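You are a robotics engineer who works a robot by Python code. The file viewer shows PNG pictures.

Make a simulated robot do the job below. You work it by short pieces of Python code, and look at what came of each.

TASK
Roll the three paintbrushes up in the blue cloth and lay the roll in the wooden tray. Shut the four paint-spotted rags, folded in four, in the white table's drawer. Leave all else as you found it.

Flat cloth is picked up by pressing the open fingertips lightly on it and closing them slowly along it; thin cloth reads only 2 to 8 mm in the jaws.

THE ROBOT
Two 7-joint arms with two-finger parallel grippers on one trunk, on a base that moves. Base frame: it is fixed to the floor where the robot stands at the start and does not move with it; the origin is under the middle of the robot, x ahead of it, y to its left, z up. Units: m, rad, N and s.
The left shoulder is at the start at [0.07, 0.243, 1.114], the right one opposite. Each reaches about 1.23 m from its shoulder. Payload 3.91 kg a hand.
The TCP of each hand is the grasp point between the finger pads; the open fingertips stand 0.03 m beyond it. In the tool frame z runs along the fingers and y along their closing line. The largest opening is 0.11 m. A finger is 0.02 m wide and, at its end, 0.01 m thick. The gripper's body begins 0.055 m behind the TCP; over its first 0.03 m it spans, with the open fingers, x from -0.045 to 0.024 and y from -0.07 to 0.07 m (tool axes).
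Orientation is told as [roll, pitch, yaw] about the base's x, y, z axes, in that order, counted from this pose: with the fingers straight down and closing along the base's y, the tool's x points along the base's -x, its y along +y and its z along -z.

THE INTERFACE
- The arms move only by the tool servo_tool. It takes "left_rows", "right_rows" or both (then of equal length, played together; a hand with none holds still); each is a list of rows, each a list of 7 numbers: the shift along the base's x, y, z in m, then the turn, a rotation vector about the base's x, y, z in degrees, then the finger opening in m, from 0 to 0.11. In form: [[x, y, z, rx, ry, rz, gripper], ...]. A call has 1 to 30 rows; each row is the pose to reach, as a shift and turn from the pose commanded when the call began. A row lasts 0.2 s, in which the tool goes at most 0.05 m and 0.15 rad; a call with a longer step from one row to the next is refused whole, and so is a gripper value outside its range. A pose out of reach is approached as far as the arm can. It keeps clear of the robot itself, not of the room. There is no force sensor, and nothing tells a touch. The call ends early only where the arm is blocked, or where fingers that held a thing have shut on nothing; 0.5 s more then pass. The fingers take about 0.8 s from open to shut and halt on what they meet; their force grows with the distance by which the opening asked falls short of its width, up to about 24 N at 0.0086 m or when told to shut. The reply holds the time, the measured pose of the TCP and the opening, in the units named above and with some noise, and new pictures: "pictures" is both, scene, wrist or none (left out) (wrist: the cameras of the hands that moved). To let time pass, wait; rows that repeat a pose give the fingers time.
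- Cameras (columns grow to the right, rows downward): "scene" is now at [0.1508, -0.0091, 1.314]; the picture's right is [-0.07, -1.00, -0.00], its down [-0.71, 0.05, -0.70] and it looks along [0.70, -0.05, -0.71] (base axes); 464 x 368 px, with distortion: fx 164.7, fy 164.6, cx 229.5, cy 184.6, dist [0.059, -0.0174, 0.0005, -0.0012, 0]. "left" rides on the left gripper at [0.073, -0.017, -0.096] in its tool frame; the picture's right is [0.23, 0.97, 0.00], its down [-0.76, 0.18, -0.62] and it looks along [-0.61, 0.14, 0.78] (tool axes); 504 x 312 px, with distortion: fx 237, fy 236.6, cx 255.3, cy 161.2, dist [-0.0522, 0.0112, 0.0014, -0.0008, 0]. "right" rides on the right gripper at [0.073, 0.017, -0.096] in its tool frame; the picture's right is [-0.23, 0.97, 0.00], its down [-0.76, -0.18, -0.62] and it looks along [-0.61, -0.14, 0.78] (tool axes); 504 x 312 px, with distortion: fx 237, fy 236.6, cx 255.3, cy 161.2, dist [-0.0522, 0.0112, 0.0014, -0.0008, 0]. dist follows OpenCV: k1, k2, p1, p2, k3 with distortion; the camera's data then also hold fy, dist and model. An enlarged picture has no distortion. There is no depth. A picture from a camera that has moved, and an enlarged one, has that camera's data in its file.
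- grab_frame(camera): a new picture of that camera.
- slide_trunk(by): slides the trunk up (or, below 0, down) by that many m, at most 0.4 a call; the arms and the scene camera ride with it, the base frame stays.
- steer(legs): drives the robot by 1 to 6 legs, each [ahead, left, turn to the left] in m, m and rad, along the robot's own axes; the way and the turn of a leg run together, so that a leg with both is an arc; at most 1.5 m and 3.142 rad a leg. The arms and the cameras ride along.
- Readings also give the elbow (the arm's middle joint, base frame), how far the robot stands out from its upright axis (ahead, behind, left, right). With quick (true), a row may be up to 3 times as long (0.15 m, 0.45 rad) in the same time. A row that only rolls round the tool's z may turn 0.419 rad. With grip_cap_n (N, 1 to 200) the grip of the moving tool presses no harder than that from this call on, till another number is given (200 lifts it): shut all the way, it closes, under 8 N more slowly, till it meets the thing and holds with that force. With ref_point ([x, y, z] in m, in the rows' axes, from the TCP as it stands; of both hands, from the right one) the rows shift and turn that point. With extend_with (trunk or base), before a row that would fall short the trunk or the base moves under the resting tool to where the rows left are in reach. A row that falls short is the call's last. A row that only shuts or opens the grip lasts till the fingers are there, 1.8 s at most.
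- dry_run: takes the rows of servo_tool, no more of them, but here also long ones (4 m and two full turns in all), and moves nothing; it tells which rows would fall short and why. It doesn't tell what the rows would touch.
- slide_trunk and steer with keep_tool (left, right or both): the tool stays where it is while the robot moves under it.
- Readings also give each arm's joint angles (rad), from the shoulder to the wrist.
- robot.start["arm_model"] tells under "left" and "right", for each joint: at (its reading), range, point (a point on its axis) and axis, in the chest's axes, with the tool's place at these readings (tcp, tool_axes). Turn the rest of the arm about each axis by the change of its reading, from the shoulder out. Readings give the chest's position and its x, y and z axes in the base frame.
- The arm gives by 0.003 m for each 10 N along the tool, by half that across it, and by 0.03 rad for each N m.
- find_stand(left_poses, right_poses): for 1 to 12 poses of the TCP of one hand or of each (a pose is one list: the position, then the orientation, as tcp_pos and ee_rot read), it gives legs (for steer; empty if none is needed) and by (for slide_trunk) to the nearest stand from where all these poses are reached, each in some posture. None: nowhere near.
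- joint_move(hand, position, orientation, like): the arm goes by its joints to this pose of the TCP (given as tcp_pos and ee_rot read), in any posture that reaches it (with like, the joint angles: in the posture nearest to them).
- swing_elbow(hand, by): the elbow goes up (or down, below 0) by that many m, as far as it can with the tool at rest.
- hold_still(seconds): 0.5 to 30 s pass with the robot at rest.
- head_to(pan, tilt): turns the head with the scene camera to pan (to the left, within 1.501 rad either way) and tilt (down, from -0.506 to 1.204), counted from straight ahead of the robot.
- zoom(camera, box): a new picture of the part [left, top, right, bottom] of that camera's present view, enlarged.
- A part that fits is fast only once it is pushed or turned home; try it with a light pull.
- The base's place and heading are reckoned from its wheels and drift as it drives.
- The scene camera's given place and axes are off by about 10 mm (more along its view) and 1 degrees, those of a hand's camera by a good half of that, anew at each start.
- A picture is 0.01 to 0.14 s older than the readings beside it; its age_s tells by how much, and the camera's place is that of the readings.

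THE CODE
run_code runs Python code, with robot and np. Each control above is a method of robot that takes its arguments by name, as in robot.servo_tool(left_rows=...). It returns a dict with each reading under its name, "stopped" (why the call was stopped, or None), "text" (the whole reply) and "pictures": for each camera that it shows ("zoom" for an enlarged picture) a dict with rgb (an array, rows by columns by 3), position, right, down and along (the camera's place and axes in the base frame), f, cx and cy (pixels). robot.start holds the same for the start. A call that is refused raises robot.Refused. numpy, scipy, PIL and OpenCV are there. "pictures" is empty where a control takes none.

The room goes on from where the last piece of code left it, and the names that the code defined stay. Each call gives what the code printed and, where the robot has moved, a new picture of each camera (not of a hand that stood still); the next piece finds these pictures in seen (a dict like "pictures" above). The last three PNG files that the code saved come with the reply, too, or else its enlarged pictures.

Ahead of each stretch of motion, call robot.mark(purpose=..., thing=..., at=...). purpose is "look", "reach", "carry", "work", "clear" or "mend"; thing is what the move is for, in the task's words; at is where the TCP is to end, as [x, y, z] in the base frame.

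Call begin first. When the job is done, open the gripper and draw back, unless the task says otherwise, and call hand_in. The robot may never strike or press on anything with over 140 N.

Request:
begin()

```text
The code runs in /workdir/runs/start0.
clock: 0.0
left_tcp_pos: [0.8287, 0.3154, 0.8122]
left_ee_rot: [0.002, -0.002, 0.002]
left_grip_width: 0.11
left_joint angles: [0.808, 0.634, -0.604, 1.644, 0.951, -1.977, 0.578]
left_elbow: [0.415, 0.546, 0.826]
right_tcp_pos: [0.7952, -0.3929, 0.8052]
right_ee_rot: [0.0, 0.0, 0.0]
right_grip_width: 0.11
right_joint angles: [0.733, 0.756, -0.545, 1.702, 1.002, -1.953, 0.522]
right_elbow: [0.366, -0.5989, 0.833]
trunk travel left (down, up): [-0.559, 0.381]
robot x, y, heading: [0.0026, 0.0009, -0.003]
stands out: [0.9, 0.27, 0.64, 0.7]
chest position: [0.0076, -0.0025, 1.1129]
chest axes: [[1.0, 0.0003, -0.0069], [-0.0003, 1.0, 0.0023], [0.0069, -0.0023, 1.0]]
head pan, tilt: [-0.066, 0.785]
at 0 s; pictures: scene, right, left
```

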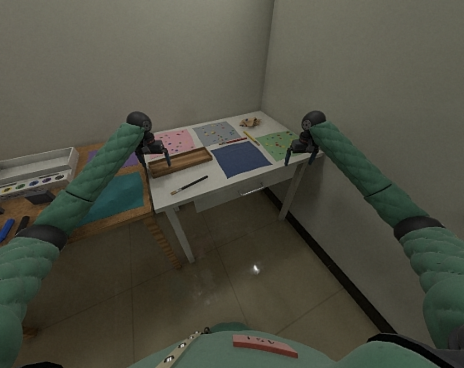

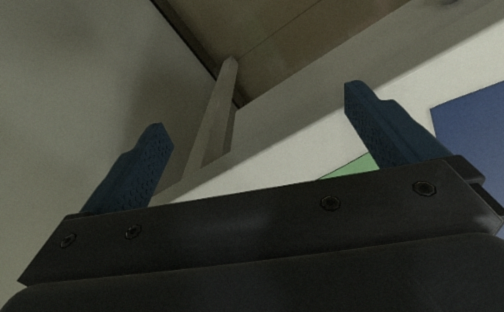

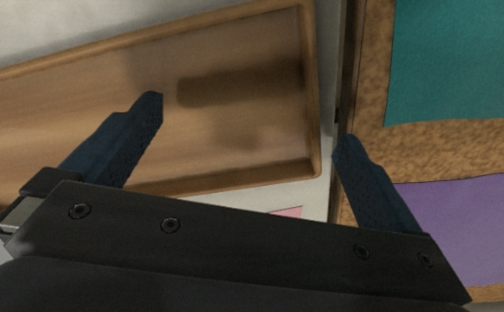

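```python
import pprint
print(robot.start.keys())
pprint.pprint({k:v for k,v in robot.start.items() if k not in ('pictures','text')})
for k,p in robot.start['pictures'].items():
    print(k,{a:b for a,b in p.items() if a!='rgb'})
z=robot.zoom(camera='scene',box=[140,95,330,230])
print({a:b for a,b in z['pictures']['zoom'].items() if a!='rgb'}, z['pictures']['zoom']['rgb'].shape)
z2=robot.zoom(camera='scene',box=[0,120,170,250])
```

```text
dict_keys(['stopped', 'text', 'clock', 'left_tcp_pos', 'left_ee_rot', 'left_grip_width', 'left_joint angles', 'left_elbow', 'right_tcp_pos', 'right_ee_rot', 'right_grip_width', 'right_joint angles', 'right_elbow', 'trunk travel left (down, up)', 'robot x, y, heading', 'stands out', 'chest position', 'chest axes', 'head pan, tilt', 'pictures', 'arm_model'])
{'arm_model': {'left': {'at': [0.80861,
                               0.63443,
                               -0.60423,
                               1.6448,
                               0.9512,
                               -1.97816,
                               0.5777],
                        'axis': [[0.0, -1.0, 0.0023],
                                 [0.6855, 0.0016, 0.7281],
                                 [-0.5864, -0.5914, 0.5535],
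                                 [-0.0344, -0.6645, -0.7465],
                                 [-0.7637, 0.4993, -0.4092],
                                 [-0.5448, -0.8385, -0.0063],
                                 [-0.0153, 0.0024, 0.9999]],
                        'point': [[0.0623, 0.1584, 0.0008],
                                  [0.0623, 0.245, 0.0006],
                                  [0.1574, 0.3409, -0.0892],
                                  [0.4095, 0.5479, -0.285],
                                  [0.5554, 0.4888, -0.2391],
                                  [0.8147, 0.3193, -0.1002],
                                  [0.8155, 0.3191, -0.1552]],
                        'range': [[-1.15192, 2.96706],
                                  [-0.40143, 2.56563],
                                  [-2.56563, 2.56563],
                                  [0.03491, 2.51327],
                                  [-2.86234, 2.86234],
                                  [-2.00713, 2.00713],
                                  [-3.00197, 3.00197]],
                        'slides': [False,
                                   False,
                                   False,
                                   False,
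                                   False,
                                   False,
                                   False],
                        'tcp': [0.8176, 0.3188, -0.2902],
                        'tool_axes': [[-0.9999, -0.0015, -0.0153],
                                      [-0.0014, 1.0, -0.0025],
                                      [0.0153, -0.0024, -0.9999]]},
               'right': {'at': [0.73356,
                                0.75555,
                                -0.54507,
                                1.70205,
                                1.00164,
                                -1.9525,
                                0.52238],
                         'axis': [[0.0, -1.0, 0.0023],
                                  [-0.7382, -0.0015, -0.6746],
                                  [0.4911, -0.6869, -0.5358],
                                  [-0.0128, -0.6207, 0.784],
                                  [0.7992, 0.4648, 0.381],
                                  [0.4993, -0.8664, 0.0097],
                                  [0.0129, -0.0038, -0.9999]],
                         'point': [[0.0623, -0.1534, 0.0015],
                                   [0.0623, -0.24, 0.0017],
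                                   [0.142, -0.3514, -0.0853],
                                   [0.3602, -0.5974, -0.2764],
                                   [0.5102, -0.5466, -0.2338],
                                   [0.7815, -0.3888, -0.1044],
                                   [0.7822, -0.389, -0.1594]],
                         'range': [[-1.15192, 2.96706],
                                   [-0.40143, 2.56563],
                                   [-2.56563, 2.56563],
                                   [0.03491, 2.51327],
                                   [-2.86234, 2.86234],
                                   [-2.00713, 2.00713],
                                   [-3.00197, 3.00197]],
                         'slides': [False,
                                    False,
                                    False,
                                    False,
                                    False,
                                    False,
                                    False],
                         'tcp': [0.7839, -0.3895, -0.2944],
                         'tool_axes': [[-0.9999, -0.0005, -0.0129],
                                       [-0.0005, 1.0, -0.0038],
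                                       [0.0129, -0.0038, -0.9999]]}},
 'chest axes': [[1.0, 0.0003, -0.0069],
                [-0.0003, 1.0, 0.0023],
                [0.0069, -0.0023, 1.0]],
 'chest position': [0.0076, -0.0025, 1.1129],
 'clock': 0.0,
 'head pan, tilt': [-0.066, 0.785],
 'left_ee_rot': [0.002, -0.002, 0.002],
 'left_elbow': [0.415, 0.546, 0.826],
 'left_grip_width': 0.11,
 'left_joint angles': [0.808, 0.634, -0.604, 1.644, 0.951, -1.977, 0.578],
 'left_tcp_pos': [0.8287, 0.3154, 0.8122],
 'right_ee_rot': [0.0, 0.0, 0.0],
 'right_elbow': [0.366, -0.5989, 0.833],
 'right_grip_width': 0.11,
 'right_joint angles': [0.733, 0.756, -0.545, 1.702, 1.002, -1.953, 0.522],
 'right_tcp_pos': [0.7952, -0.3929, 0.8052],
 'robot x, y, heading': [0.0026, 0.0009, -0.003],
 'stands out': [0.9, 0.27, 0.64, 0.7],
 'stopped': None,
 'trunk travel left (down, up)': [-0.559, 0.381]}
scene {'position': array([ 0.1508, -0.0091,  1.314 ]), 'right': array([-0.0666, -0.9978, -0.0018]), 'down': array([-0.7101,  0.0487, -0.7024]), 'along': array([ 0.7009, -0.0455, -0.7118]), 'f': 164.7, 'cx': 229.5, 'cy': 184.6, 'fy': 164.6, 'dist': array([ 0.059 , -0.0174,  0.0005, -0.0012,  0.    ]), 'model': 'radial', 'age_s': 0.028}
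right {'position': array([ 0.7212, -0.3763,  0.9011]), 'right': array([0.2252, 0.9743, 0.0015]), 'down': array([ 0.7622, -0.1771,  0.6226]), 'along': array([ 0.6069, -0.1391, -0.7825]), 'f': 237.0, 'cx': 255.3, 'cy': 161.2, 'fy': 236.6, 'dist': array([-0.0522,  0.0112,  0.0014, -0.0008,  0.    ]), 'model': 'radial', 'age_s': 0.037}
left {'position': array([0.7554, 0.2976, 0.9087]), 'right': array([-0.23  ,  0.9731,  0.0021]), 'down': array([0.7597, 0.1782, 0.6253]), 'along': array([ 0.6082,  0.1455, -0.7804]), 'f': 237.0, 'cx': 255.3, 'cy': 161.2, 'fy': 236.6, 'dist': array([-0.0522,  0.0112,  0.0014, -0.0008,  0.    ]), 'model': 'radial', 'age_s': 0.029}
{'position': array([ 0.1508, -0.0091,  1.314 ]), 'right': array([-0.0666, -0.9978, -0.0018]), 'down': array([-0.7101,  0.0487, -0.7024]), 'along': array([ 0.7009, -0.0455, -0.7118]), 'f': 409.3, 'cx': 218.4, 'cy': 240.4, 'age_s': 0.028} (374, 464, 3)
at 0 s; pictures: 002_zoom.png, 003_zoom.png
```

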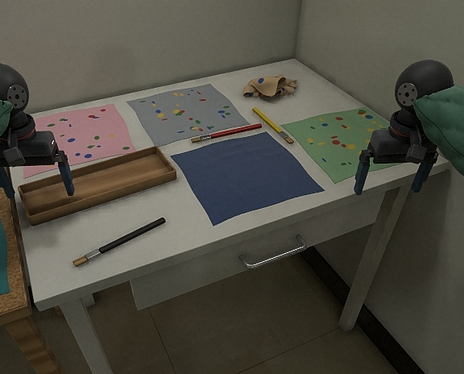

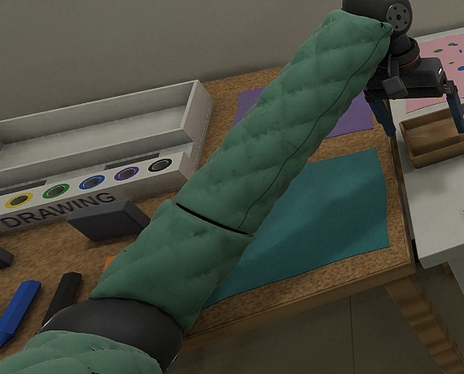

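```python
from PIL import Image
import cv2, os
def save(p,name,scale=2):
    im=Image.fromarray(np.asarray(p['rgb']).astype(np.uint8))
    im=im.resize((int(im.width*scale),int(im.height*scale)),Image.LANCZOS); im.save(name)
Z={}
def zoom(cam,box,name=None,scale=2):
    p=robot.zoom(camera=cam,box=box)['pictures']['zoom']
    if name: Z[name]=p; save(p,name+'.png',scale)
    return p
zoom('scene',[228,108,278,148],'a');zoom('scene',[200,130,310,215],'b');zoom('scene',[140,115,250,205],'c')
print(os.listdir('.'))
```

```text
['now.json', '.link', '.new', 'a.png', '.mark', 'c.png', '.shown', 'printed.txt', 'pics', 'b.png']
at 0 s; pictures: a.png, b.png, c.png
```

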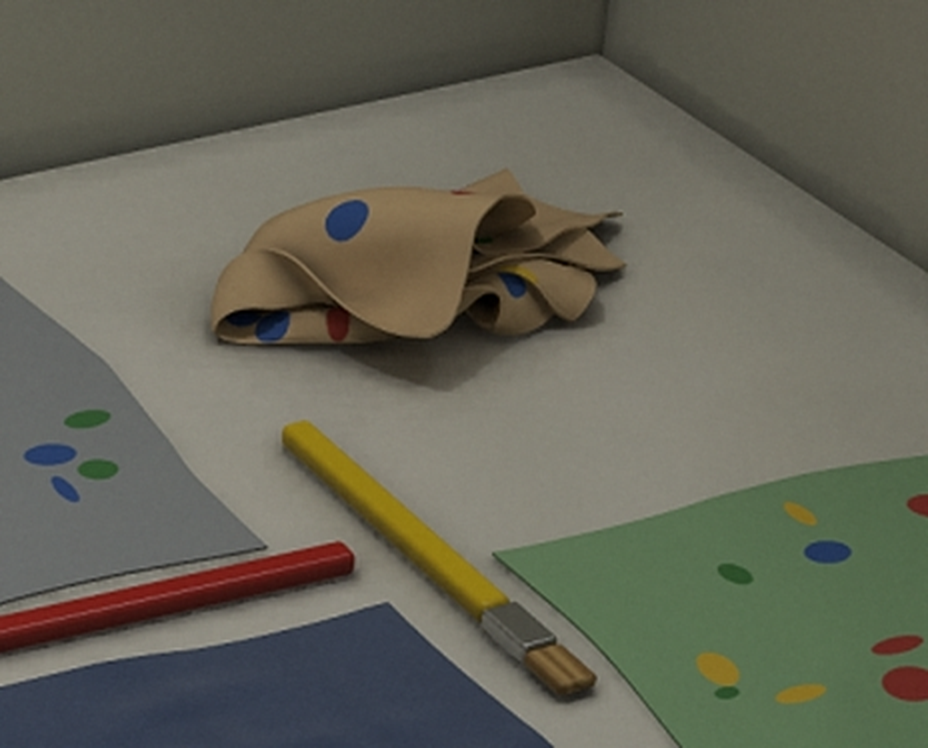

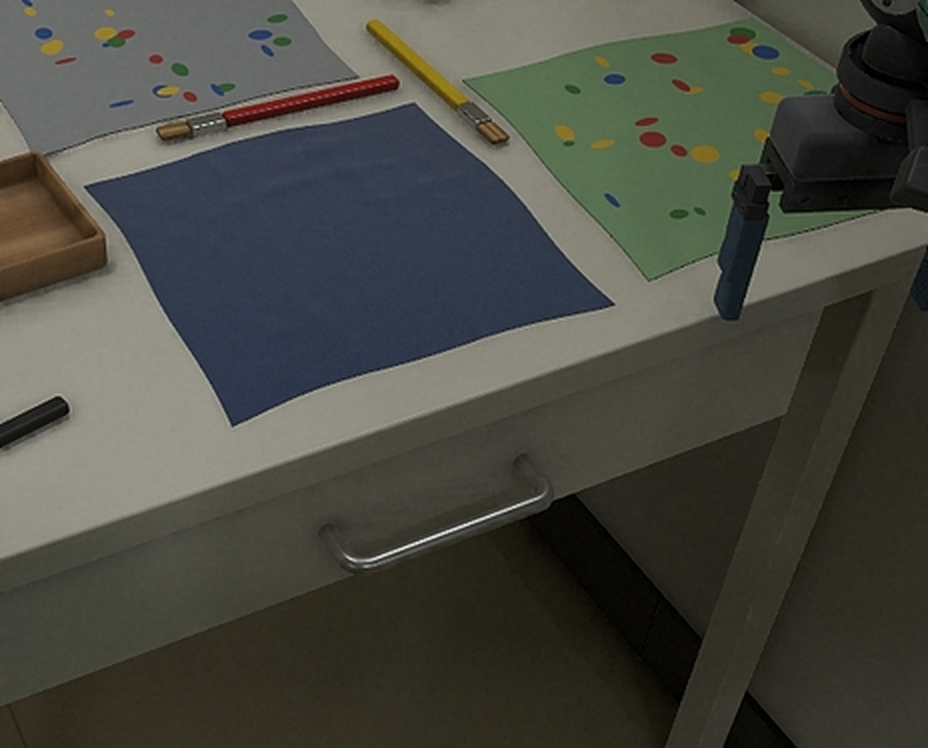

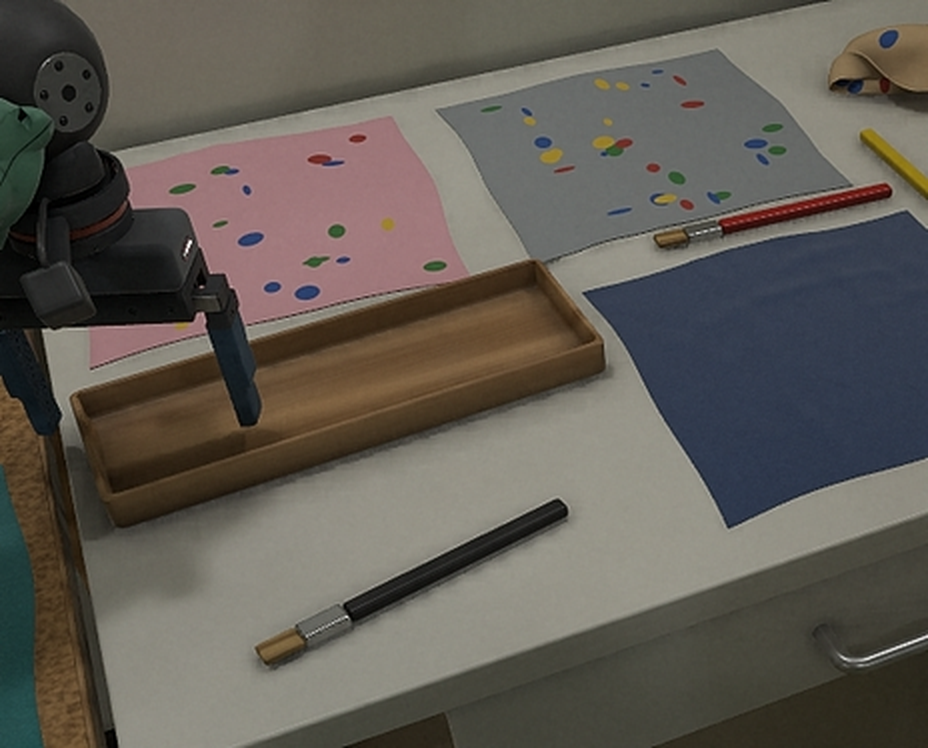

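```python
def ray(p,u,v):
    f=p['f'];fy=p.get('fy',f)
    if 'dist' in p and p['dist'] is not None:
        K=np.array([[f,0,p['cx']],[0,fy,p['cy']],[0,0,1.]])
        x,y=cv2.undistortPointsIter(np.array([[[u,v]]],float),K,np.array(p['dist'],float),None,None,(3,50,1e-9))[0,0] if hasattr(cv2,'undistortPointsIter') else cv2.undistortPoints(np.array([[[u,v]]],float),K,np.array(p['dist'],float))[0,0]
    else: x,y=(u-p['cx'])/f,(v-p['cy'])/fy
    d=x*np.array(p['right'])+y*np.array(p['down'])+np.array(p['along'])
    return np.array(p['position'],float),d/np.linalg.norm(d)
def onz(p,u,v,z,s=1):
    o,d=ray(p,(u+.5)/s-.5,(v+.5)/s-.5); return o+d*(z-o[2])/d[2]
def tri(*obs):
    A=np.zeros((3,3));b=np.zeros(3);rs=[]
    for ob in obs:
        p,u,v=ob[:3]; s=ob[3] if len(ob)>3 else 1
        o,d=ray(p,(u+.5)/s-.5,(v+.5)/s-.5);M=np.eye(3)-np.outer(d,d);A+=M;b+=M@o;rs.append((o,M))
    x=np.linalg.solve(A,b);return x,[round(float(np.linalg.norm(M@(x-o))),4) for o,M in rs]
def proj(p,X):
    X=np.atleast_2d(X)-np.array(p['position']);c=np.stack([X@np.array(p['right']),X@np.array(p['down']),X@np.array(p['along'])],1)
    x=c[:,0]/c[:,2];y=c[:,1]/c[:,2]
    if 'dist' in p and p['dist'] is not None:
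        k1,k2,p1,p2,k3=p['dist'];r=x*x+y*y;g=1+k1*r+k2*r*r+k3*r**3
        x,y=x*g+2*p1*x*y+p2*(r+2*x*x),y*g+p1*(r+2*y*y)+2*p2*x*y
    return np.stack([x*p['f']+p['cx'],y*p.get('fy',p['f'])+p['cy']],1)
np.set_printoptions(precision=4,suppress=True,linewidth=150)
S0=robot.start['pictures']
save(S0['left'],'l.png');save(S0['right'],'r.png')
zoom('scene',[120,95,340,275],'d',2.5)
```

```text
at 0 s; pictures: l.png, r.png, d.png
```

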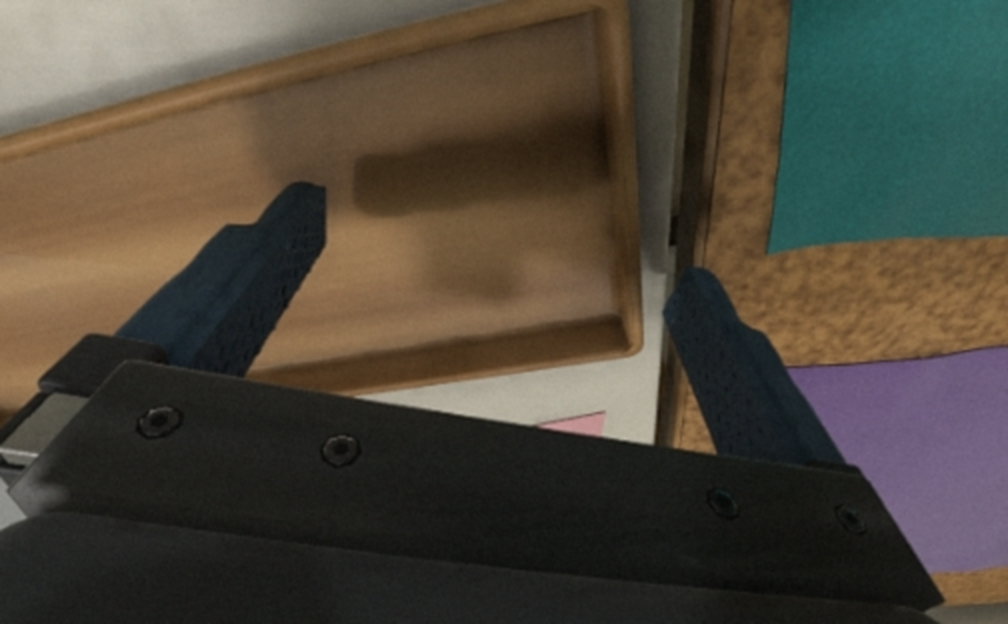

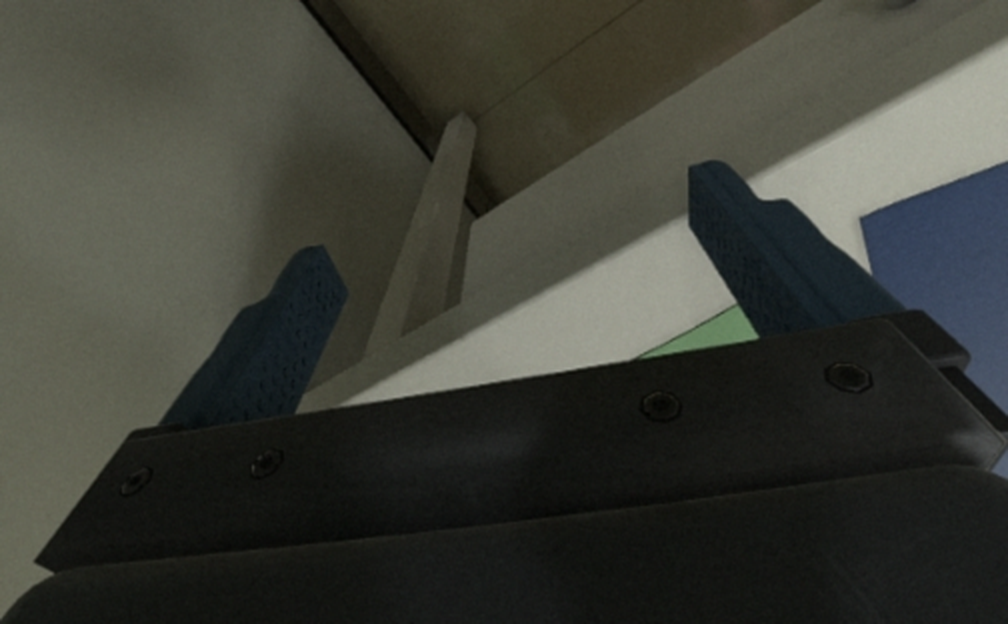

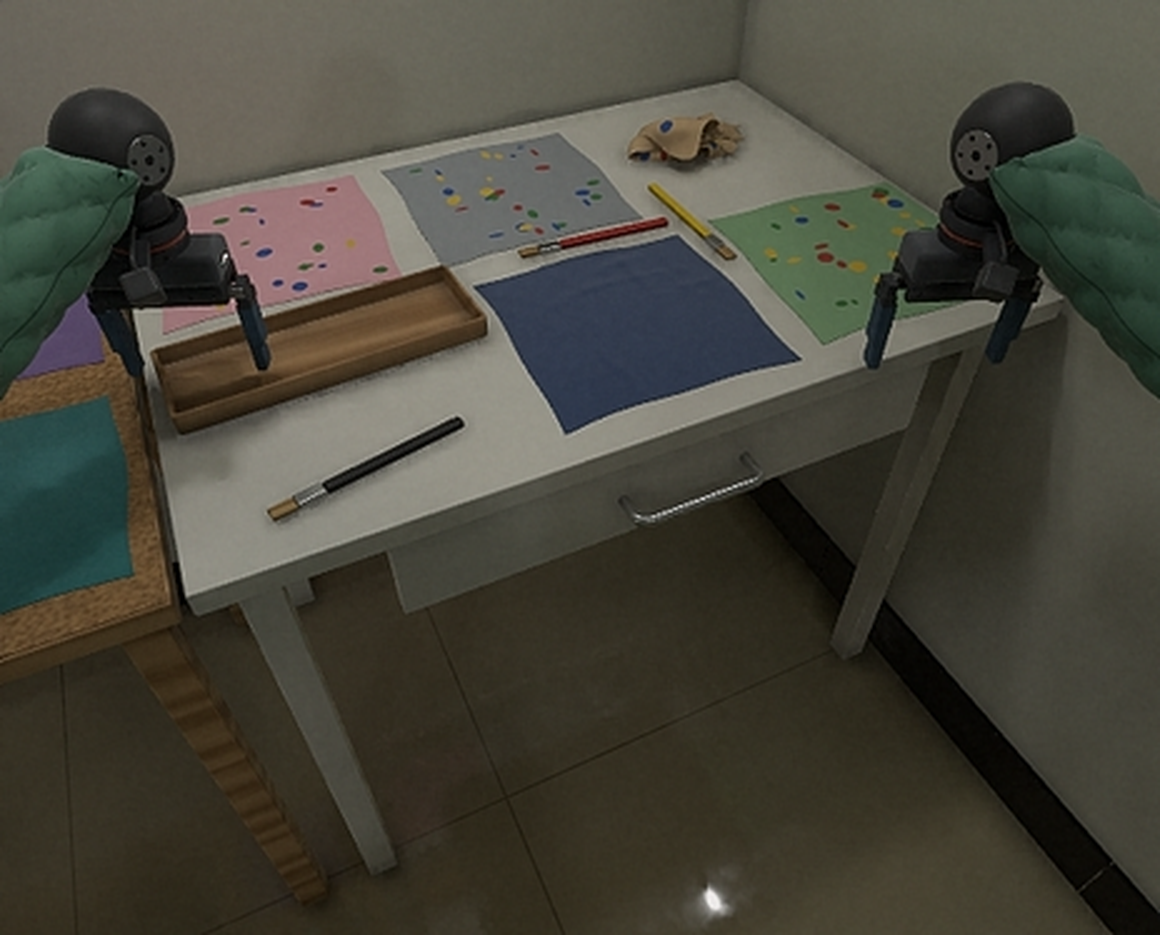

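```python
print(tri((S0['left'],606,411,2),(Z['c'],91,368,2)))
print(tri((S0['right'],860,218,2),(Z['b'],615,304,2)))
print('tray corner',tri((S0['left'],636,353,2),(Z['c'],72,394,2)))
print('teal',tri((S0['left'],768,254,2),(Z['d'],107,397,2.5)))
for zt in (0.72,0.74):
    print(zt)
    for n,(u,v) in dict(FL=(187,598),BR=(738,81),FR=(1062,295),pk1=(164,333),pk2=(355,176),pk3=(400,274),gy1=(382,171),gy2=(559,133),gy3=(641,217),gy4=(444,265),bl1=(474,286),bl2=(676,236),bl3=(801,359),bl4=(566,433),gr1=(709,221),gr2=(888,182),gr4=(823,343)).items():
        print(n,onz(Z['d'],u,v,zt,2.5))
print('legs',onz(Z['d'],383,872,0,2.5),onz(Z['d'],845,658,0,2.5),'wall',onz(Z['d'],1120,930,0,2.5),onz(Z['d'],870,640,0,2.5), onz(Z['d'],315,905,0,2.5))
```

```text
(array([0.8928, 0.367 , 0.78  ]), [0.0033, 0.0033])
(array([ 0.8139, -0.2799,  0.7686]), [0.0056, 0.0056])
tray corner (array([0.8471, 0.3597, 0.7949]), [0.0015, 0.0015])
teal (array([0.8152, 0.403 , 0.7663]), [0.0013, 0.0013])
0.72
FL [0.6032 0.2889 0.72  ]
BR [ 1.6388 -0.383   0.72  ]
FR [ 0.9818 -0.6426  0.72  ]
pk1 [0.9792 0.4062 0.72  ]
pk2 [1.3411 0.2319 0.72  ]
pk3 [1.0818 0.1481 0.72  ]
gy1 [1.3537 0.1946 0.72  ]
gy2 [ 1.4598 -0.0675  0.72  ]
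gy3 [ 1.1978 -0.1639  0.72  ]
gy4 [1.0983 0.0949 0.72  ]
bl1 [1.0493 0.0568 0.72  ]
bl2 [ 1.1464 -0.2036  0.72  ]
bl3 [ 0.883  -0.3025  0.72  ]
bl4 [ 0.7827 -0.0392  0.72  ]
gr1 [ 1.1811 -0.253   0.72  ]
gr2 [ 1.27   -0.5247  0.72  ]
gr4 [ 0.9095 -0.334   0.72  ]
0.74
FL [0.588  0.2788 0.74  ]
BR [ 1.5887 -0.3704  0.74  ]
FR [ 0.9538 -0.6213  0.74  ]
pk1 [0.9513 0.3922 0.74  ]
pk2 [1.301  0.2238 0.74  ]
pk3 [1.0505 0.1428 0.74  ]
gy1 [1.3132 0.1878 0.74  ]
gy2 [ 1.4158 -0.0655  0.74  ]
gy3 [ 1.1625 -0.1587  0.74  ]
gy4 [1.0664 0.0914 0.74  ]
bl1 [1.0191 0.0546 0.74  ]
bl2 [ 1.1129 -0.1971  0.74  ]
bl3 [ 0.8583 -0.2926  0.74  ]
bl4 [ 0.7614 -0.0382  0.74  ]
gr1 [ 1.1464 -0.2448  0.74  ]
gr2 [ 1.2323 -0.5074  0.74  ]
gr4 [ 0.8839 -0.3231  0.74  ]
legs [0.6355 0.244  0.    ] [ 0.9432 -0.5282  0.    ] wall [ 0.4884 -0.7862  0.    ] [ 0.9764 -0.5829  0.    ] [0.5966 0.3363 0.    ]
at 0 s; pictures: none, as the robot has not moved
```

```python
from scipy.spatial.transform import Rotation as Rot
zt=0.765
FL=onz(Z['d'],187,598,zt,2.5);FR=onz(Z['d'],1062,295,zt,2.5);BR=onz(Z['d'],738,81,zt,2.5)
e=(FL-FR)[:2];print(np.linalg.norm(e),np.degrees(np.arctan2(-e[0],e[1])));e2=(BR-FR)[:2];print(np.linalg.norm(e2),np.degrees(np.arctan2(e2[1],e2[0])))
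th=np.arctan2(-e[0],e[1]);A=np.array([np.cos(th),np.sin(th),0]);B=np.array([-np.sin(th),np.cos(th),0])
def tb(X): return np.array([(X-FL)@A,(X-FL)@B,X[2]])
for n,(u,v) in dict(FL=(187,598),BR=(738,81),FR=(1062,295),pk1=(164,333),pk2=(355,176),pk3=(400,274),gy1=(382,171),gy2=(559,133),gy3=(641,217),gy4=(444,265),bl1=(474,286),bl2=(676,236),bl3=(801,359),bl4=(566,433),gr1=(709,221),gr2=(888,182),gr4=(823,343),bk1=(270,517),bk2=(463,424),rd1=(520,255),rd2=(667,224),ye1=(733,258),ye2=(651,189),tr1=(178,432),tr2=(487,334),cr=(685,160)).items():
    print(n,tb(onz(Z['d'],u,v,zt,2.5)))
print('robot',tb(np.zeros(3)))
# handle
def onplane(p,u,v,P0,n,s=1):
    o,d=ray(p,(u+.5)/s-.5,(v+.5)/s-.5); return o+d*((P0-o)@n)/(d@n)
for n,(u,v) in dict(h1=(624,502),h2=(746,458),d1=(406,613),d2=(386,550)).items(): print(n,tb(onplane(Z['d'],u,v,FL+0.02*A,A,2.5)))
AM=robot.start['arm_model']
def fk(hand,q,full=False):
    m=AM[hand];R=np.eye(3);t=np.zeros(3);pts=[]
    for i in range(7):
        p=np.array(m['point'][i]);ax=np.array(m['axis'][i]);ax/=np.linalg.norm(ax)
        pts.append(R@p+t)
        Ri=Rot.from_rotvec(ax*(q[i]-m['at'][i])).as_matrix()
        t=R@(p-Ri@p)+t;R=R@Ri
    P=R@np.array(m['tcp'])+t;T=R@np.array(m['tool_axes']).T
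    return (P,T,np.array(pts)) if full else (P,T)
for h in ('left','right'):
    print(fk(h,np.zeros(7),True))
r=robot.dry_run(right_rows=[[0,0.1,0.1,0,0,0,0.11]]);print(r)
print(robot.find_stand(left_poses=[[1.2,0.3,0.79,0,0,0.4]],right_poses=[[1.35,-0.27,0.79,0,0,0.4]]))
```

```text
0.9292749799090455 22.11834197930511
0.6529635999594979 21.554871385140903
FL [0.    0.    0.765]
BR [ 0.6529 -0.9357  0.765 ]
FR [ 0.     -0.9293  0.765 ]
pk1 [ 0.3628 -0.0304  0.765 ]
pk2 [ 0.612  -0.3055  0.765 ]
pk3 [ 0.3608 -0.2871  0.765 ]
gy1 [ 0.6098 -0.3419  0.765 ]
gy2 [ 0.6095 -0.6032  0.765 ]
gy3 [ 0.3515 -0.5946  0.765 ]
gy4 [ 0.3565 -0.3384  0.765 ]
bl1 [ 0.3012 -0.3539  0.765 ]
bl2 [ 0.2938 -0.6107  0.765 ]
bl3 [ 0.0338 -0.6037  0.765 ]
bl4 [ 0.0395 -0.3433  0.765 ]
gr1 [ 0.3062 -0.6651  0.765 ]
gr2 [ 0.2878 -0.9287  0.765 ]
gr4 [ 0.0455 -0.6399  0.765 ]
bk1 [ 0.0557 -0.0755  0.765 ]
bk2 [ 0.0928 -0.2622  0.765 ]
rd1 [ 0.3375 -0.4255  0.765 ]
rd2 [ 0.3228 -0.6151  0.765 ]
ye1 [ 0.2225 -0.6454  0.765 ]
ye2 [ 0.4082 -0.6407  0.765 ]
tr1 [ 0.1984 -0.0213  0.765 ]
tr2 [ 0.2123 -0.334   0.765 ]
cr [ 0.4585 -0.722   0.765 ]
robot [-0.6273 -0.0325  0.    ]
h1 [ 0.02   -0.3978  0.6633]
h2 [ 0.02   -0.5451  0.6618]
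d1 [ 0.02   -0.1613  0.6184]
d2 [ 0.02   -0.1574  0.7165]
(array([ 0.0707,  0.2421, -1.2294]), array([[-1.    ,  0.0001,  0.0068],
       [ 0.    ,  1.    , -0.0023],
       [-0.0068, -0.0024, -1.    ]]), array([[ 0.0623,  0.1584,  0.0008],
       [ 0.0623,  0.245 ,  0.0006],
       [ 0.0634,  0.2446, -0.1616],
       [ 0.1031,  0.2438, -0.5399],
       [ 0.0671,  0.2434, -0.6999],
       [ 0.0694,  0.2426, -1.0394],
       [ 0.0698,  0.2424, -1.0944]]))
(array([ 0.0707, -0.2426, -1.2283]), array([[-1.    , -0.    ,  0.007 ],
       [-0.    ,  1.    , -0.0022],
       [-0.007 , -0.0022, -1.    ]]), array([[ 0.0623, -0.1534,  0.0015],
       [ 0.0623, -0.24  ,  0.0017],
       [ 0.0634, -0.2403, -0.1606],
       [ 0.1031, -0.2412, -0.5388],
       [ 0.067 , -0.2415, -0.6988],
       [ 0.0695, -0.2422, -1.0383],
       [ 0.0698, -0.2423, -1.0933]]))
{'stopped': None, 'text': 'every row is in reach', 'every row is in reach': '', 'pictures': {}}
{'stopped': None, 'text': 'legs: [[0.45, 0.0, 0.0]]\nby: 0.0', 'legs': [[0.45, 0.0, 0.0]], 'by': 0.0, 'pictures': {}}
at 0 s; pictures: scene
```

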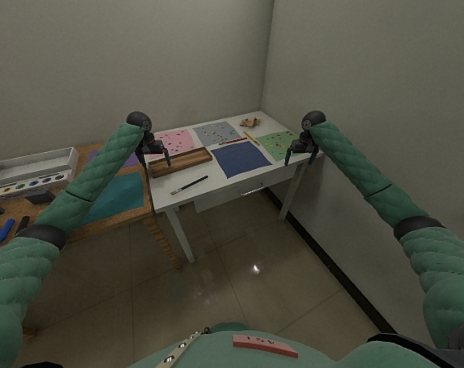

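```python
import time
from scipy.optimize import least_squares
R0=np.diag([-1.,1,-1])
def Rof(rpy): return Rot.from_euler('xyz',rpy).as_matrix()@R0
def rpyof(R): return Rot.from_matrix(R@R0.T).as_euler('xyz')
def ikc(hand,P,R,q0,elb=None,w=0.02):
    lo=np.array(AM[hand]['range'])[:,0]+0.03;hi=np.array(AM[hand]['range'])[:,1]-0.03
    def f(q):
        p,T,pts=fk(hand,q,True)
        r=[(p-P)*10,Rot.from_matrix(T@R.T).as_rotvec()*3,(q-q0)*0.003]
        if elb is not None: r.append([(pts[3][1]-elb)*1.0])
        return np.concatenate(r)
    s=least_squares(f,np.clip(q0,lo+1e-3,hi-1e-3),bounds=(lo,hi));p,T,pts=fk(hand,s.x,True)
    return s.x,np.linalg.norm(p-P),np.degrees(np.linalg.norm(Rot.from_matrix(T@R.T).as_rotvec())),pts[3]
def Rt(yaw=0,pitch=0,roll=0): # deg; yaw first, then tilt about y (+: fingers point back to robot), about x
    return Rot.from_euler('x',roll,degrees=True).as_matrix()@Rot.from_euler('y',pitch,degrees=True).as_matrix()@Rot.from_euler('z',yaw,degrees=True).as_matrix()@R0
D=0.48;b0=-0.36
for up in (0.2,0.3):
  ch=1.113+up
  for hand,a,b,yaw,pit,ey in [('right',0.22,-0.54,90,30,-0.42),('right',0.22,-0.54,90,0,-0.36),('right',0.05,-0.54,90,-55,-0.36),('left',0.22,-0.41,-90,30,0.45),('left',0.05,-0.41,-90,-55,0.3),('left',0.07,-0.17,-80,0,0.35),('right',0.46,-0.72,0,0,-0.4),('right',0.17,-0.88,0,0,-0.4),('right',0.58,-0.55,0,-15,-0.3)]:
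    q,e,er,el=ikc(hand,np.array([D+a,b-b0,0.795-ch]),Rt(yaw,pit),np.array(AM[hand]['at']),ey)
    print(up,hand,a,b,pit,q.round(2),round(e,3),round(er,1),(el+[0,0,ch]).round(2))
```

```text
0.2 right 0.22 -0.54 30 [ 0.73  0.53 -0.96  1.49  1.24 -1.98 -0.77] 0.001 0.0 [ 0.4  -0.49  0.97]
0.2 right 0.22 -0.54 0 [ 0.31  0.25 -0.35  1.76  0.36 -1.97 -1.15] 0.0 0.0 [ 0.26 -0.36  0.82]
0.2 right 0.05 -0.54 -55 [-0.35  0.24 -0.28  2.24 -0.26 -0.95 -1.11] 0.0 0.0 [-0.08 -0.36  0.81]
0.2 left 0.22 -0.41 30 [ 1.11  0.29 -1.57  1.33  1.63 -1.61 -0.53] 0.001 0.1 [0.54 0.36 1.08]
0.2 left 0.05 -0.41 -55 [-0.1   0.15 -0.79  2.08 -0.64 -1.22 -0.75] 0.0 0.0 [0.04 0.3  0.77]
0.2 left 0.07 -0.17 0 [ 0.09  0.39 -0.4   2.08  0.43 -1.98 -0.82] 0.002 0.5 [0.15 0.44 0.81]
0.2 right 0.46 -0.72 0 [ 0.75  0.32 -0.36  1.01  0.48 -1.68  0.11] 0.0 0.0 [ 0.44 -0.4   0.96]
0.2 right 0.17 -0.88 0 [ 0.17  0.32  0.25  1.74  0.28 -1.98 -0.2 ] 0.001 0.2 [ 0.19 -0.42  0.82]
0.2 right 0.58 -0.55 -15 [ 0.98  0.15 -0.68  0.66  0.57 -1.25  0.28] 0.0 0.0 [ 0.53 -0.3   1.04]
0.3 right 0.22 -0.54 30 [ 0.57  0.4  -0.78  1.33  0.96 -1.98 -0.95] 0.0 0.0 [ 0.36 -0.43  1.  ]
0.3 right 0.22 -0.54 0 [ 0.27  0.25 -0.39  1.62  0.34 -1.78 -1.17] 0.0 0.0 [ 0.24 -0.36  0.92]
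0.3 right 0.05 -0.54 -55 [-0.37  0.24 -0.3   2.06 -0.34 -0.76 -1.01] 0.0 0.0 [-0.09 -0.36  0.91]
0.3 left 0.22 -0.41 30 [ 1.01  0.23 -1.57  1.17  1.54 -1.55 -0.63] 0.001 0.2 [0.52 0.33 1.13]
0.3 left 0.05 -0.41 -55 [-0.14  0.15 -0.76  1.9  -0.71 -1.04 -0.63] 0.0 0.0 [0.02 0.3  0.88]
0.3 left 0.07 -0.17 0 [-0.03  0.22 -0.28  1.94  0.21 -1.85 -1.05] 0.0 0.0 [0.09 0.35 0.88]
0.3 right 0.46 -0.72 0 [ 0.77  0.33 -0.53  0.81  0.6  -1.46  0.12] 0.0 0.0 [ 0.45 -0.4   1.07]
0.3 right 0.17 -0.88 0 [ 0.13  0.28  0.24  1.6   0.25 -1.8  -0.23] 0.0 0.0 [ 0.17 -0.4   0.91]
0.3 right 0.58 -0.55 -15 [ 1.13  0.08 -1.56  0.27  1.41 -0.89  0.25] 0.004 0.4 [ 0.55 -0.25  1.19]
at 0 s; pictures: none, as the robot has not moved
```

```python
from scipy.interpolate import PchipInterpolator
from scipy.spatial.transform import Slerp
import pickle
CMD={};LAST={};LOG=[]
def sync(r,hands=('left','right')):
    for h in hands:
        g=CMD[h][2] if h in CMD else 0.11
        CMD[h]=[np.array(r[h+'_tcp_pos'],float),Rof(r[h+'_ee_rot']),g]
    LAST.clear();LAST.update(r)
def RW(): return Rot.from_euler('z',th).as_matrix()
def W(a,b,z): return np.array([FL[0],FL[1],0])+a*A+b*B+np.array([0,0,z])
def status(r):
    LAST.update({k:v for k,v in r.items()})
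    print('t',r.get('clock'),'stopped',r['stopped'])
    for h in ('left','right'):
        if h+'_tcp_pos' in r:
            P=np.array(r[h+'_tcp_pos']);R=Rof(r[h+'_ee_rot'])
            print(h,'tb',tb(P),'dev',((RW().T@(P-CMD[h][0]))*1000).round(1),'rdev',np.degrees(RW().T@Rot.from_matrix(R@CMD[h][1].T).as_rotvec()).round(1),'g',r[h+'_grip_width'],'elb',tb(np.array(r[h+'_elbow'])).round(2),'q',np.round(r[h+'_joint angles'],2))
    print('chest',r.get('chest position'),'out',r.get('stands out'))
sync(robot.start)
robot.mark(purpose='reach',thing='paintbrushes',at=[0.83,0.315,1.11])
r=robot.slide_trunk(by=0.30);sync(r);status(r);print(r['text'])
```

```text
t 4.2 stopped None
left tb [ 0.2607 -0.0522  1.1107] dev [0. 0. 0.] rdev [0. 0. 0.] g 0.11 elb [-0.04  0.32  1.13] q [ 0.8   0.64 -0.6   1.66  0.95 -1.98  0.58]
right tb [-0.0368 -0.6956  1.1043] dev [0. 0. 0.] rdev [0. 0. 0.] g 0.11 elb [-0.52 -0.73  1.13] q [ 0.73  0.76 -0.54  1.71  1.01 -1.95  0.53]
chest [0.014, -0.0006, 1.413] out [0.9, 0.27, 0.65, 0.7]
clock: 4.2
left_tcp_pos: [0.8301, 0.3161, 1.1107]
left_ee_rot: [0.004, 0.0, 0.002]
left_grip_width: 0.11
left_joint angles: [0.805, 0.637, -0.602, 1.658, 0.951, -1.983, 0.583]
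left_elbow: [0.413, 0.548, 1.126]
right_tcp_pos: [0.7967, -0.392, 1.1043]
right_ee_rot: [0.002, 0.002, 0.002]
right_grip_width: 0.11
right_joint angles: [0.728, 0.761, -0.541, 1.714, 1.007, -1.951, 0.527]
right_elbow: [0.363, -0.602, 1.133]
trunk travel left (down, up): [-0.859, 0.081]
robot x, y, heading: [0.0026, 0.0009, -0.003]
stands out: [0.9, 0.27, 0.65, 0.7]
chest position: [0.014, -0.0006, 1.413]
chest axes: [[0.9999, 0.0003, -0.01], [-0.0003, 1.0, 0.0005], [0.01, -0.0005, 0.9999]]
head pan, tilt: [-0.066, 0.785]
at 4 s; pictures: scene, right, left
```

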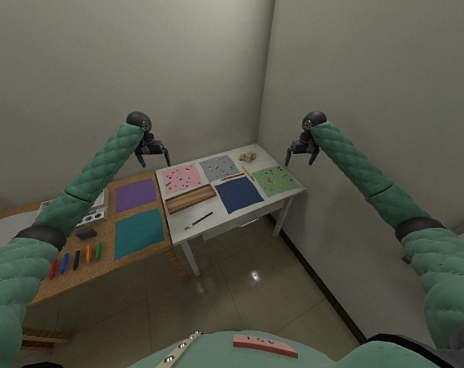

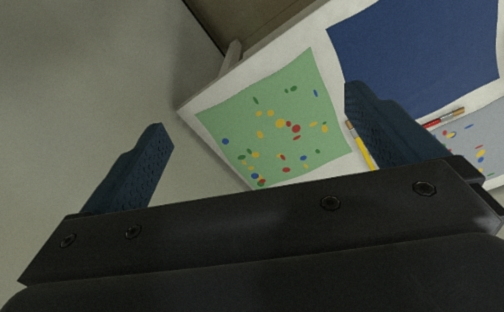

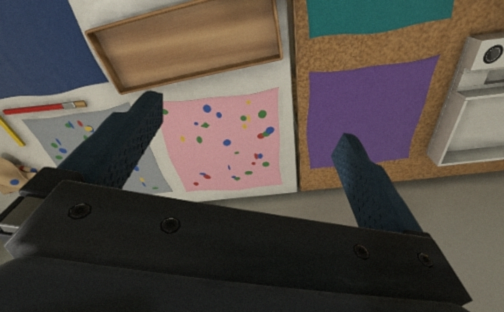

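```python
def ortho(ps,a0,a1,b0,b1,z,res=0.001,raw=False):
    # picture: up = +a, left = +b
    if isinstance(ps,dict): ps=[ps]
    aa=np.arange(a1,a0,-res);bb=np.arange(b1,b0,-res)
    Bg,Ag=np.meshgrid(bb,aa)
    X=np.array([FL[0],FL[1],0])+Ag[...,None]*A+Bg[...,None]*B+np.array([0,0,z])
    out=np.zeros(Ag.shape+(3,),np.uint8)
    for p in ps:
        Xf=X.reshape(-1,3);uv=proj(p,Xf).reshape(Ag.shape+(2,)).astype(np.float32)
        front=((Xf-p['position'])@p['along']>0.02).reshape(Ag.shape)
        h,w=p['rgb'].shape[:2]
        m=front&(uv[...,0]>=0)&(uv[...,0]<=w-1)&(uv[...,1]>=0)&(uv[...,1]<=h-1)
        im=cv2.remap(np.ascontiguousarray(p['rgb']).astype(np.uint8),uv[...,0],uv[...,1],cv2.INTER_CUBIC,borderMode=cv2.BORDER_REPLICATE)
        out[m]=im[m]
    return out
def zt_box(cam,p,pts,pad=4):
    uv=proj(p,np.array(pts));h,w=p['rgb'].shape[:2]
    return [int(max(0,uv[:,0].min()-pad)),int(max(0,uv[:,1].min()-pad)),int(min(w,uv[:,0].max()+pad)),int(min(h,uv[:,1].max()+pad))]
V1={k:v for k,v in seen.items()}
t0=time.time()
zoom('scene',[380,230,450,290],'w')
V1['s1']=zoom('scene',[155,140,245,215]);V1['s2']=zoom('scene',[220,140,310,215])
V1['l1']=zoom('left',[150,70,310,205]);V1['l2']=zoom('left',[0,70,170,205]);V1['r1']=zoom('right',[170,30,370,200])
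print(time.time()-t0)
ims=[ortho([V1['scene'],V1['s1'],V1['s2']],-0.05,0.7,-1,0.05,0.765,0.0015),ortho([V1['left'],V1['l1'],V1['l2']],-0.05,0.7,-1,0.05,0.765,0.0015),ortho([V1['right'],V1['r1']],-0.05,0.7,-1,0.05,0.765,0.0015),ortho([S0['scene'],Z['d'],Z['b'],Z['c']],-0.05,0.7,-1,0.05,0.765,0.0015)]
Image.fromarray(np.vstack([np.hstack(ims[:2]),np.hstack(ims[2:])])).save('o.png')
```

```text
4.436763286590576
at 4 s; pictures: w.png, o.png
```

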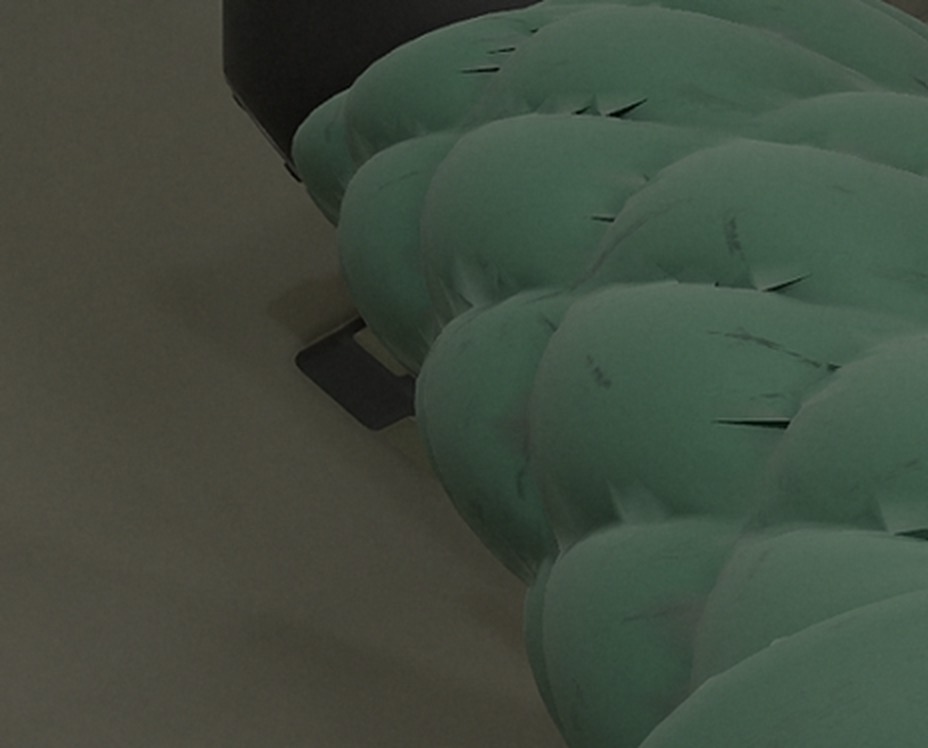

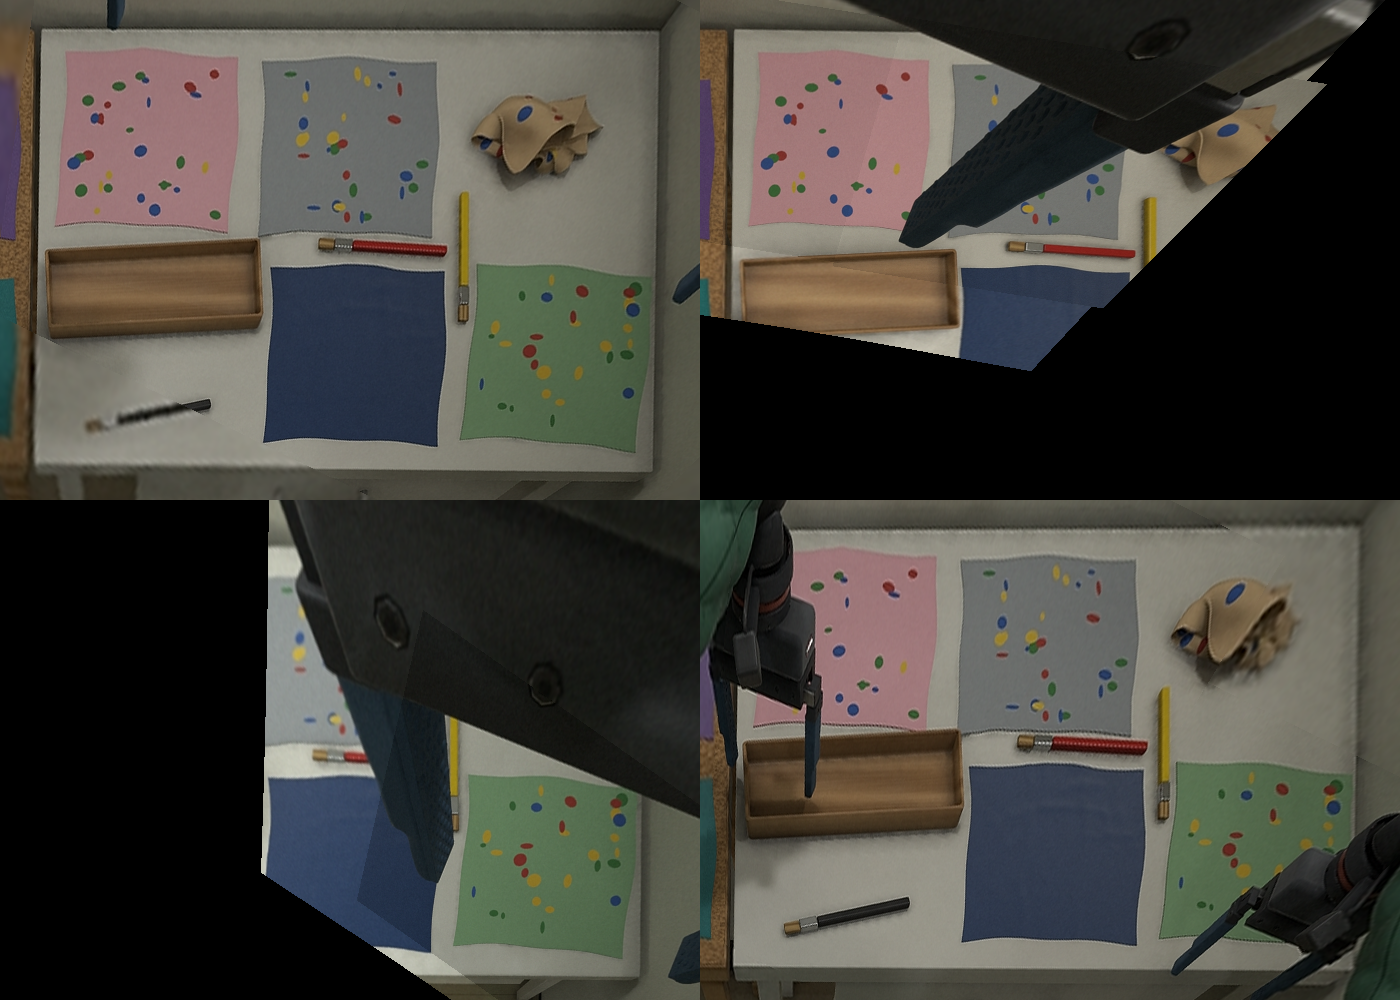

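```python
print('wall thing',tb(onplane(Z['w'],340,390,W(0,-0.95,0),B,2)))
def chest_of(r=None):
    r=r or LAST
    return np.array(r['chest position']),np.array(r['chest axes']).T
def ikw(hand,P,R,q0=None,elb=None):
    c,C=chest_of();q0=np.array(LAST[hand+'_joint angles']) if q0 is None else np.array(q0)
    q,e,er,el=ikc(hand,C.T@(P-c),C.T@R,q0,elb);return q,e,er,C@el+c
Pr=np.array([0.76,-0.28,1.0]);q,e,er,el=ikw('right',Pr,Rt(0),elb=-0.40);print(q,e,er,el)
robot.mark(purpose='reach',thing='yellow paintbrush',at=Pr.tolist())
r=robot.joint_move(hand='right',position=Pr.tolist(),orientation=[0,0,0],like=q.tolist());sync(r);status(r);print(r['right_elbow'])
```

```text
wall thing [-0.5645 -0.95    0.8095]
[ 0.5208  0.5167 -0.4435  1.7598  0.7157 -1.9771  0.526 ] 0.001111657559318382 0.25435474503880384 [ 0.3421 -0.4945  1.0156]
t 6.4 stopped None
left tb [ 0.2601 -0.0513  1.1113] dev [0. 0. 0.] rdev [0. 0. 0.] g 0.11 elb [-0.04  0.32  1.12] q [ 0.8   0.64 -0.6   1.66  0.95 -1.98  0.58]
right tb [-0.0293 -0.578   1.0009] dev [0. 0. 0.] rdev [0. 0. 0.] g 0.11 elb [-0.51 -0.64  1.04] q [ 0.55  0.58 -0.52  1.78  0.79 -1.95  0.59]
chest [0.0131, 0.0003, 1.4126] out [0.9, 0.27, 0.65, 0.62]
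[0.341, -0.522, 1.037]
at 6 s; pictures: scene, right
```

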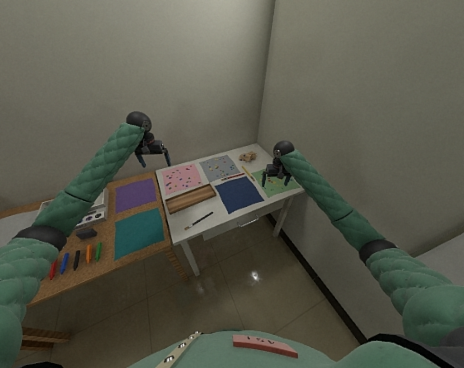

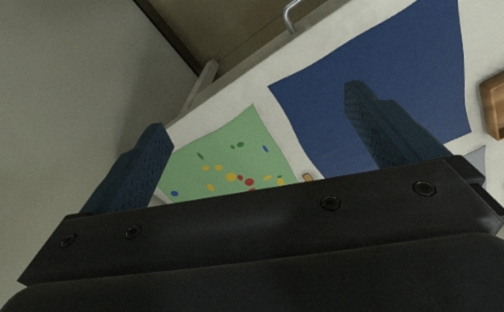

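```python
V2=dict(seen)
zoom('scene',[330,200,464,368],'w',2.5)
V2['r1']=zoom('right',[150,0,400,205],'r1')
V2['s1']=zoom('scene',[195,190,285,255],'h')
```

```text
at 6 s; pictures: w.png, r1.png, h.png
```

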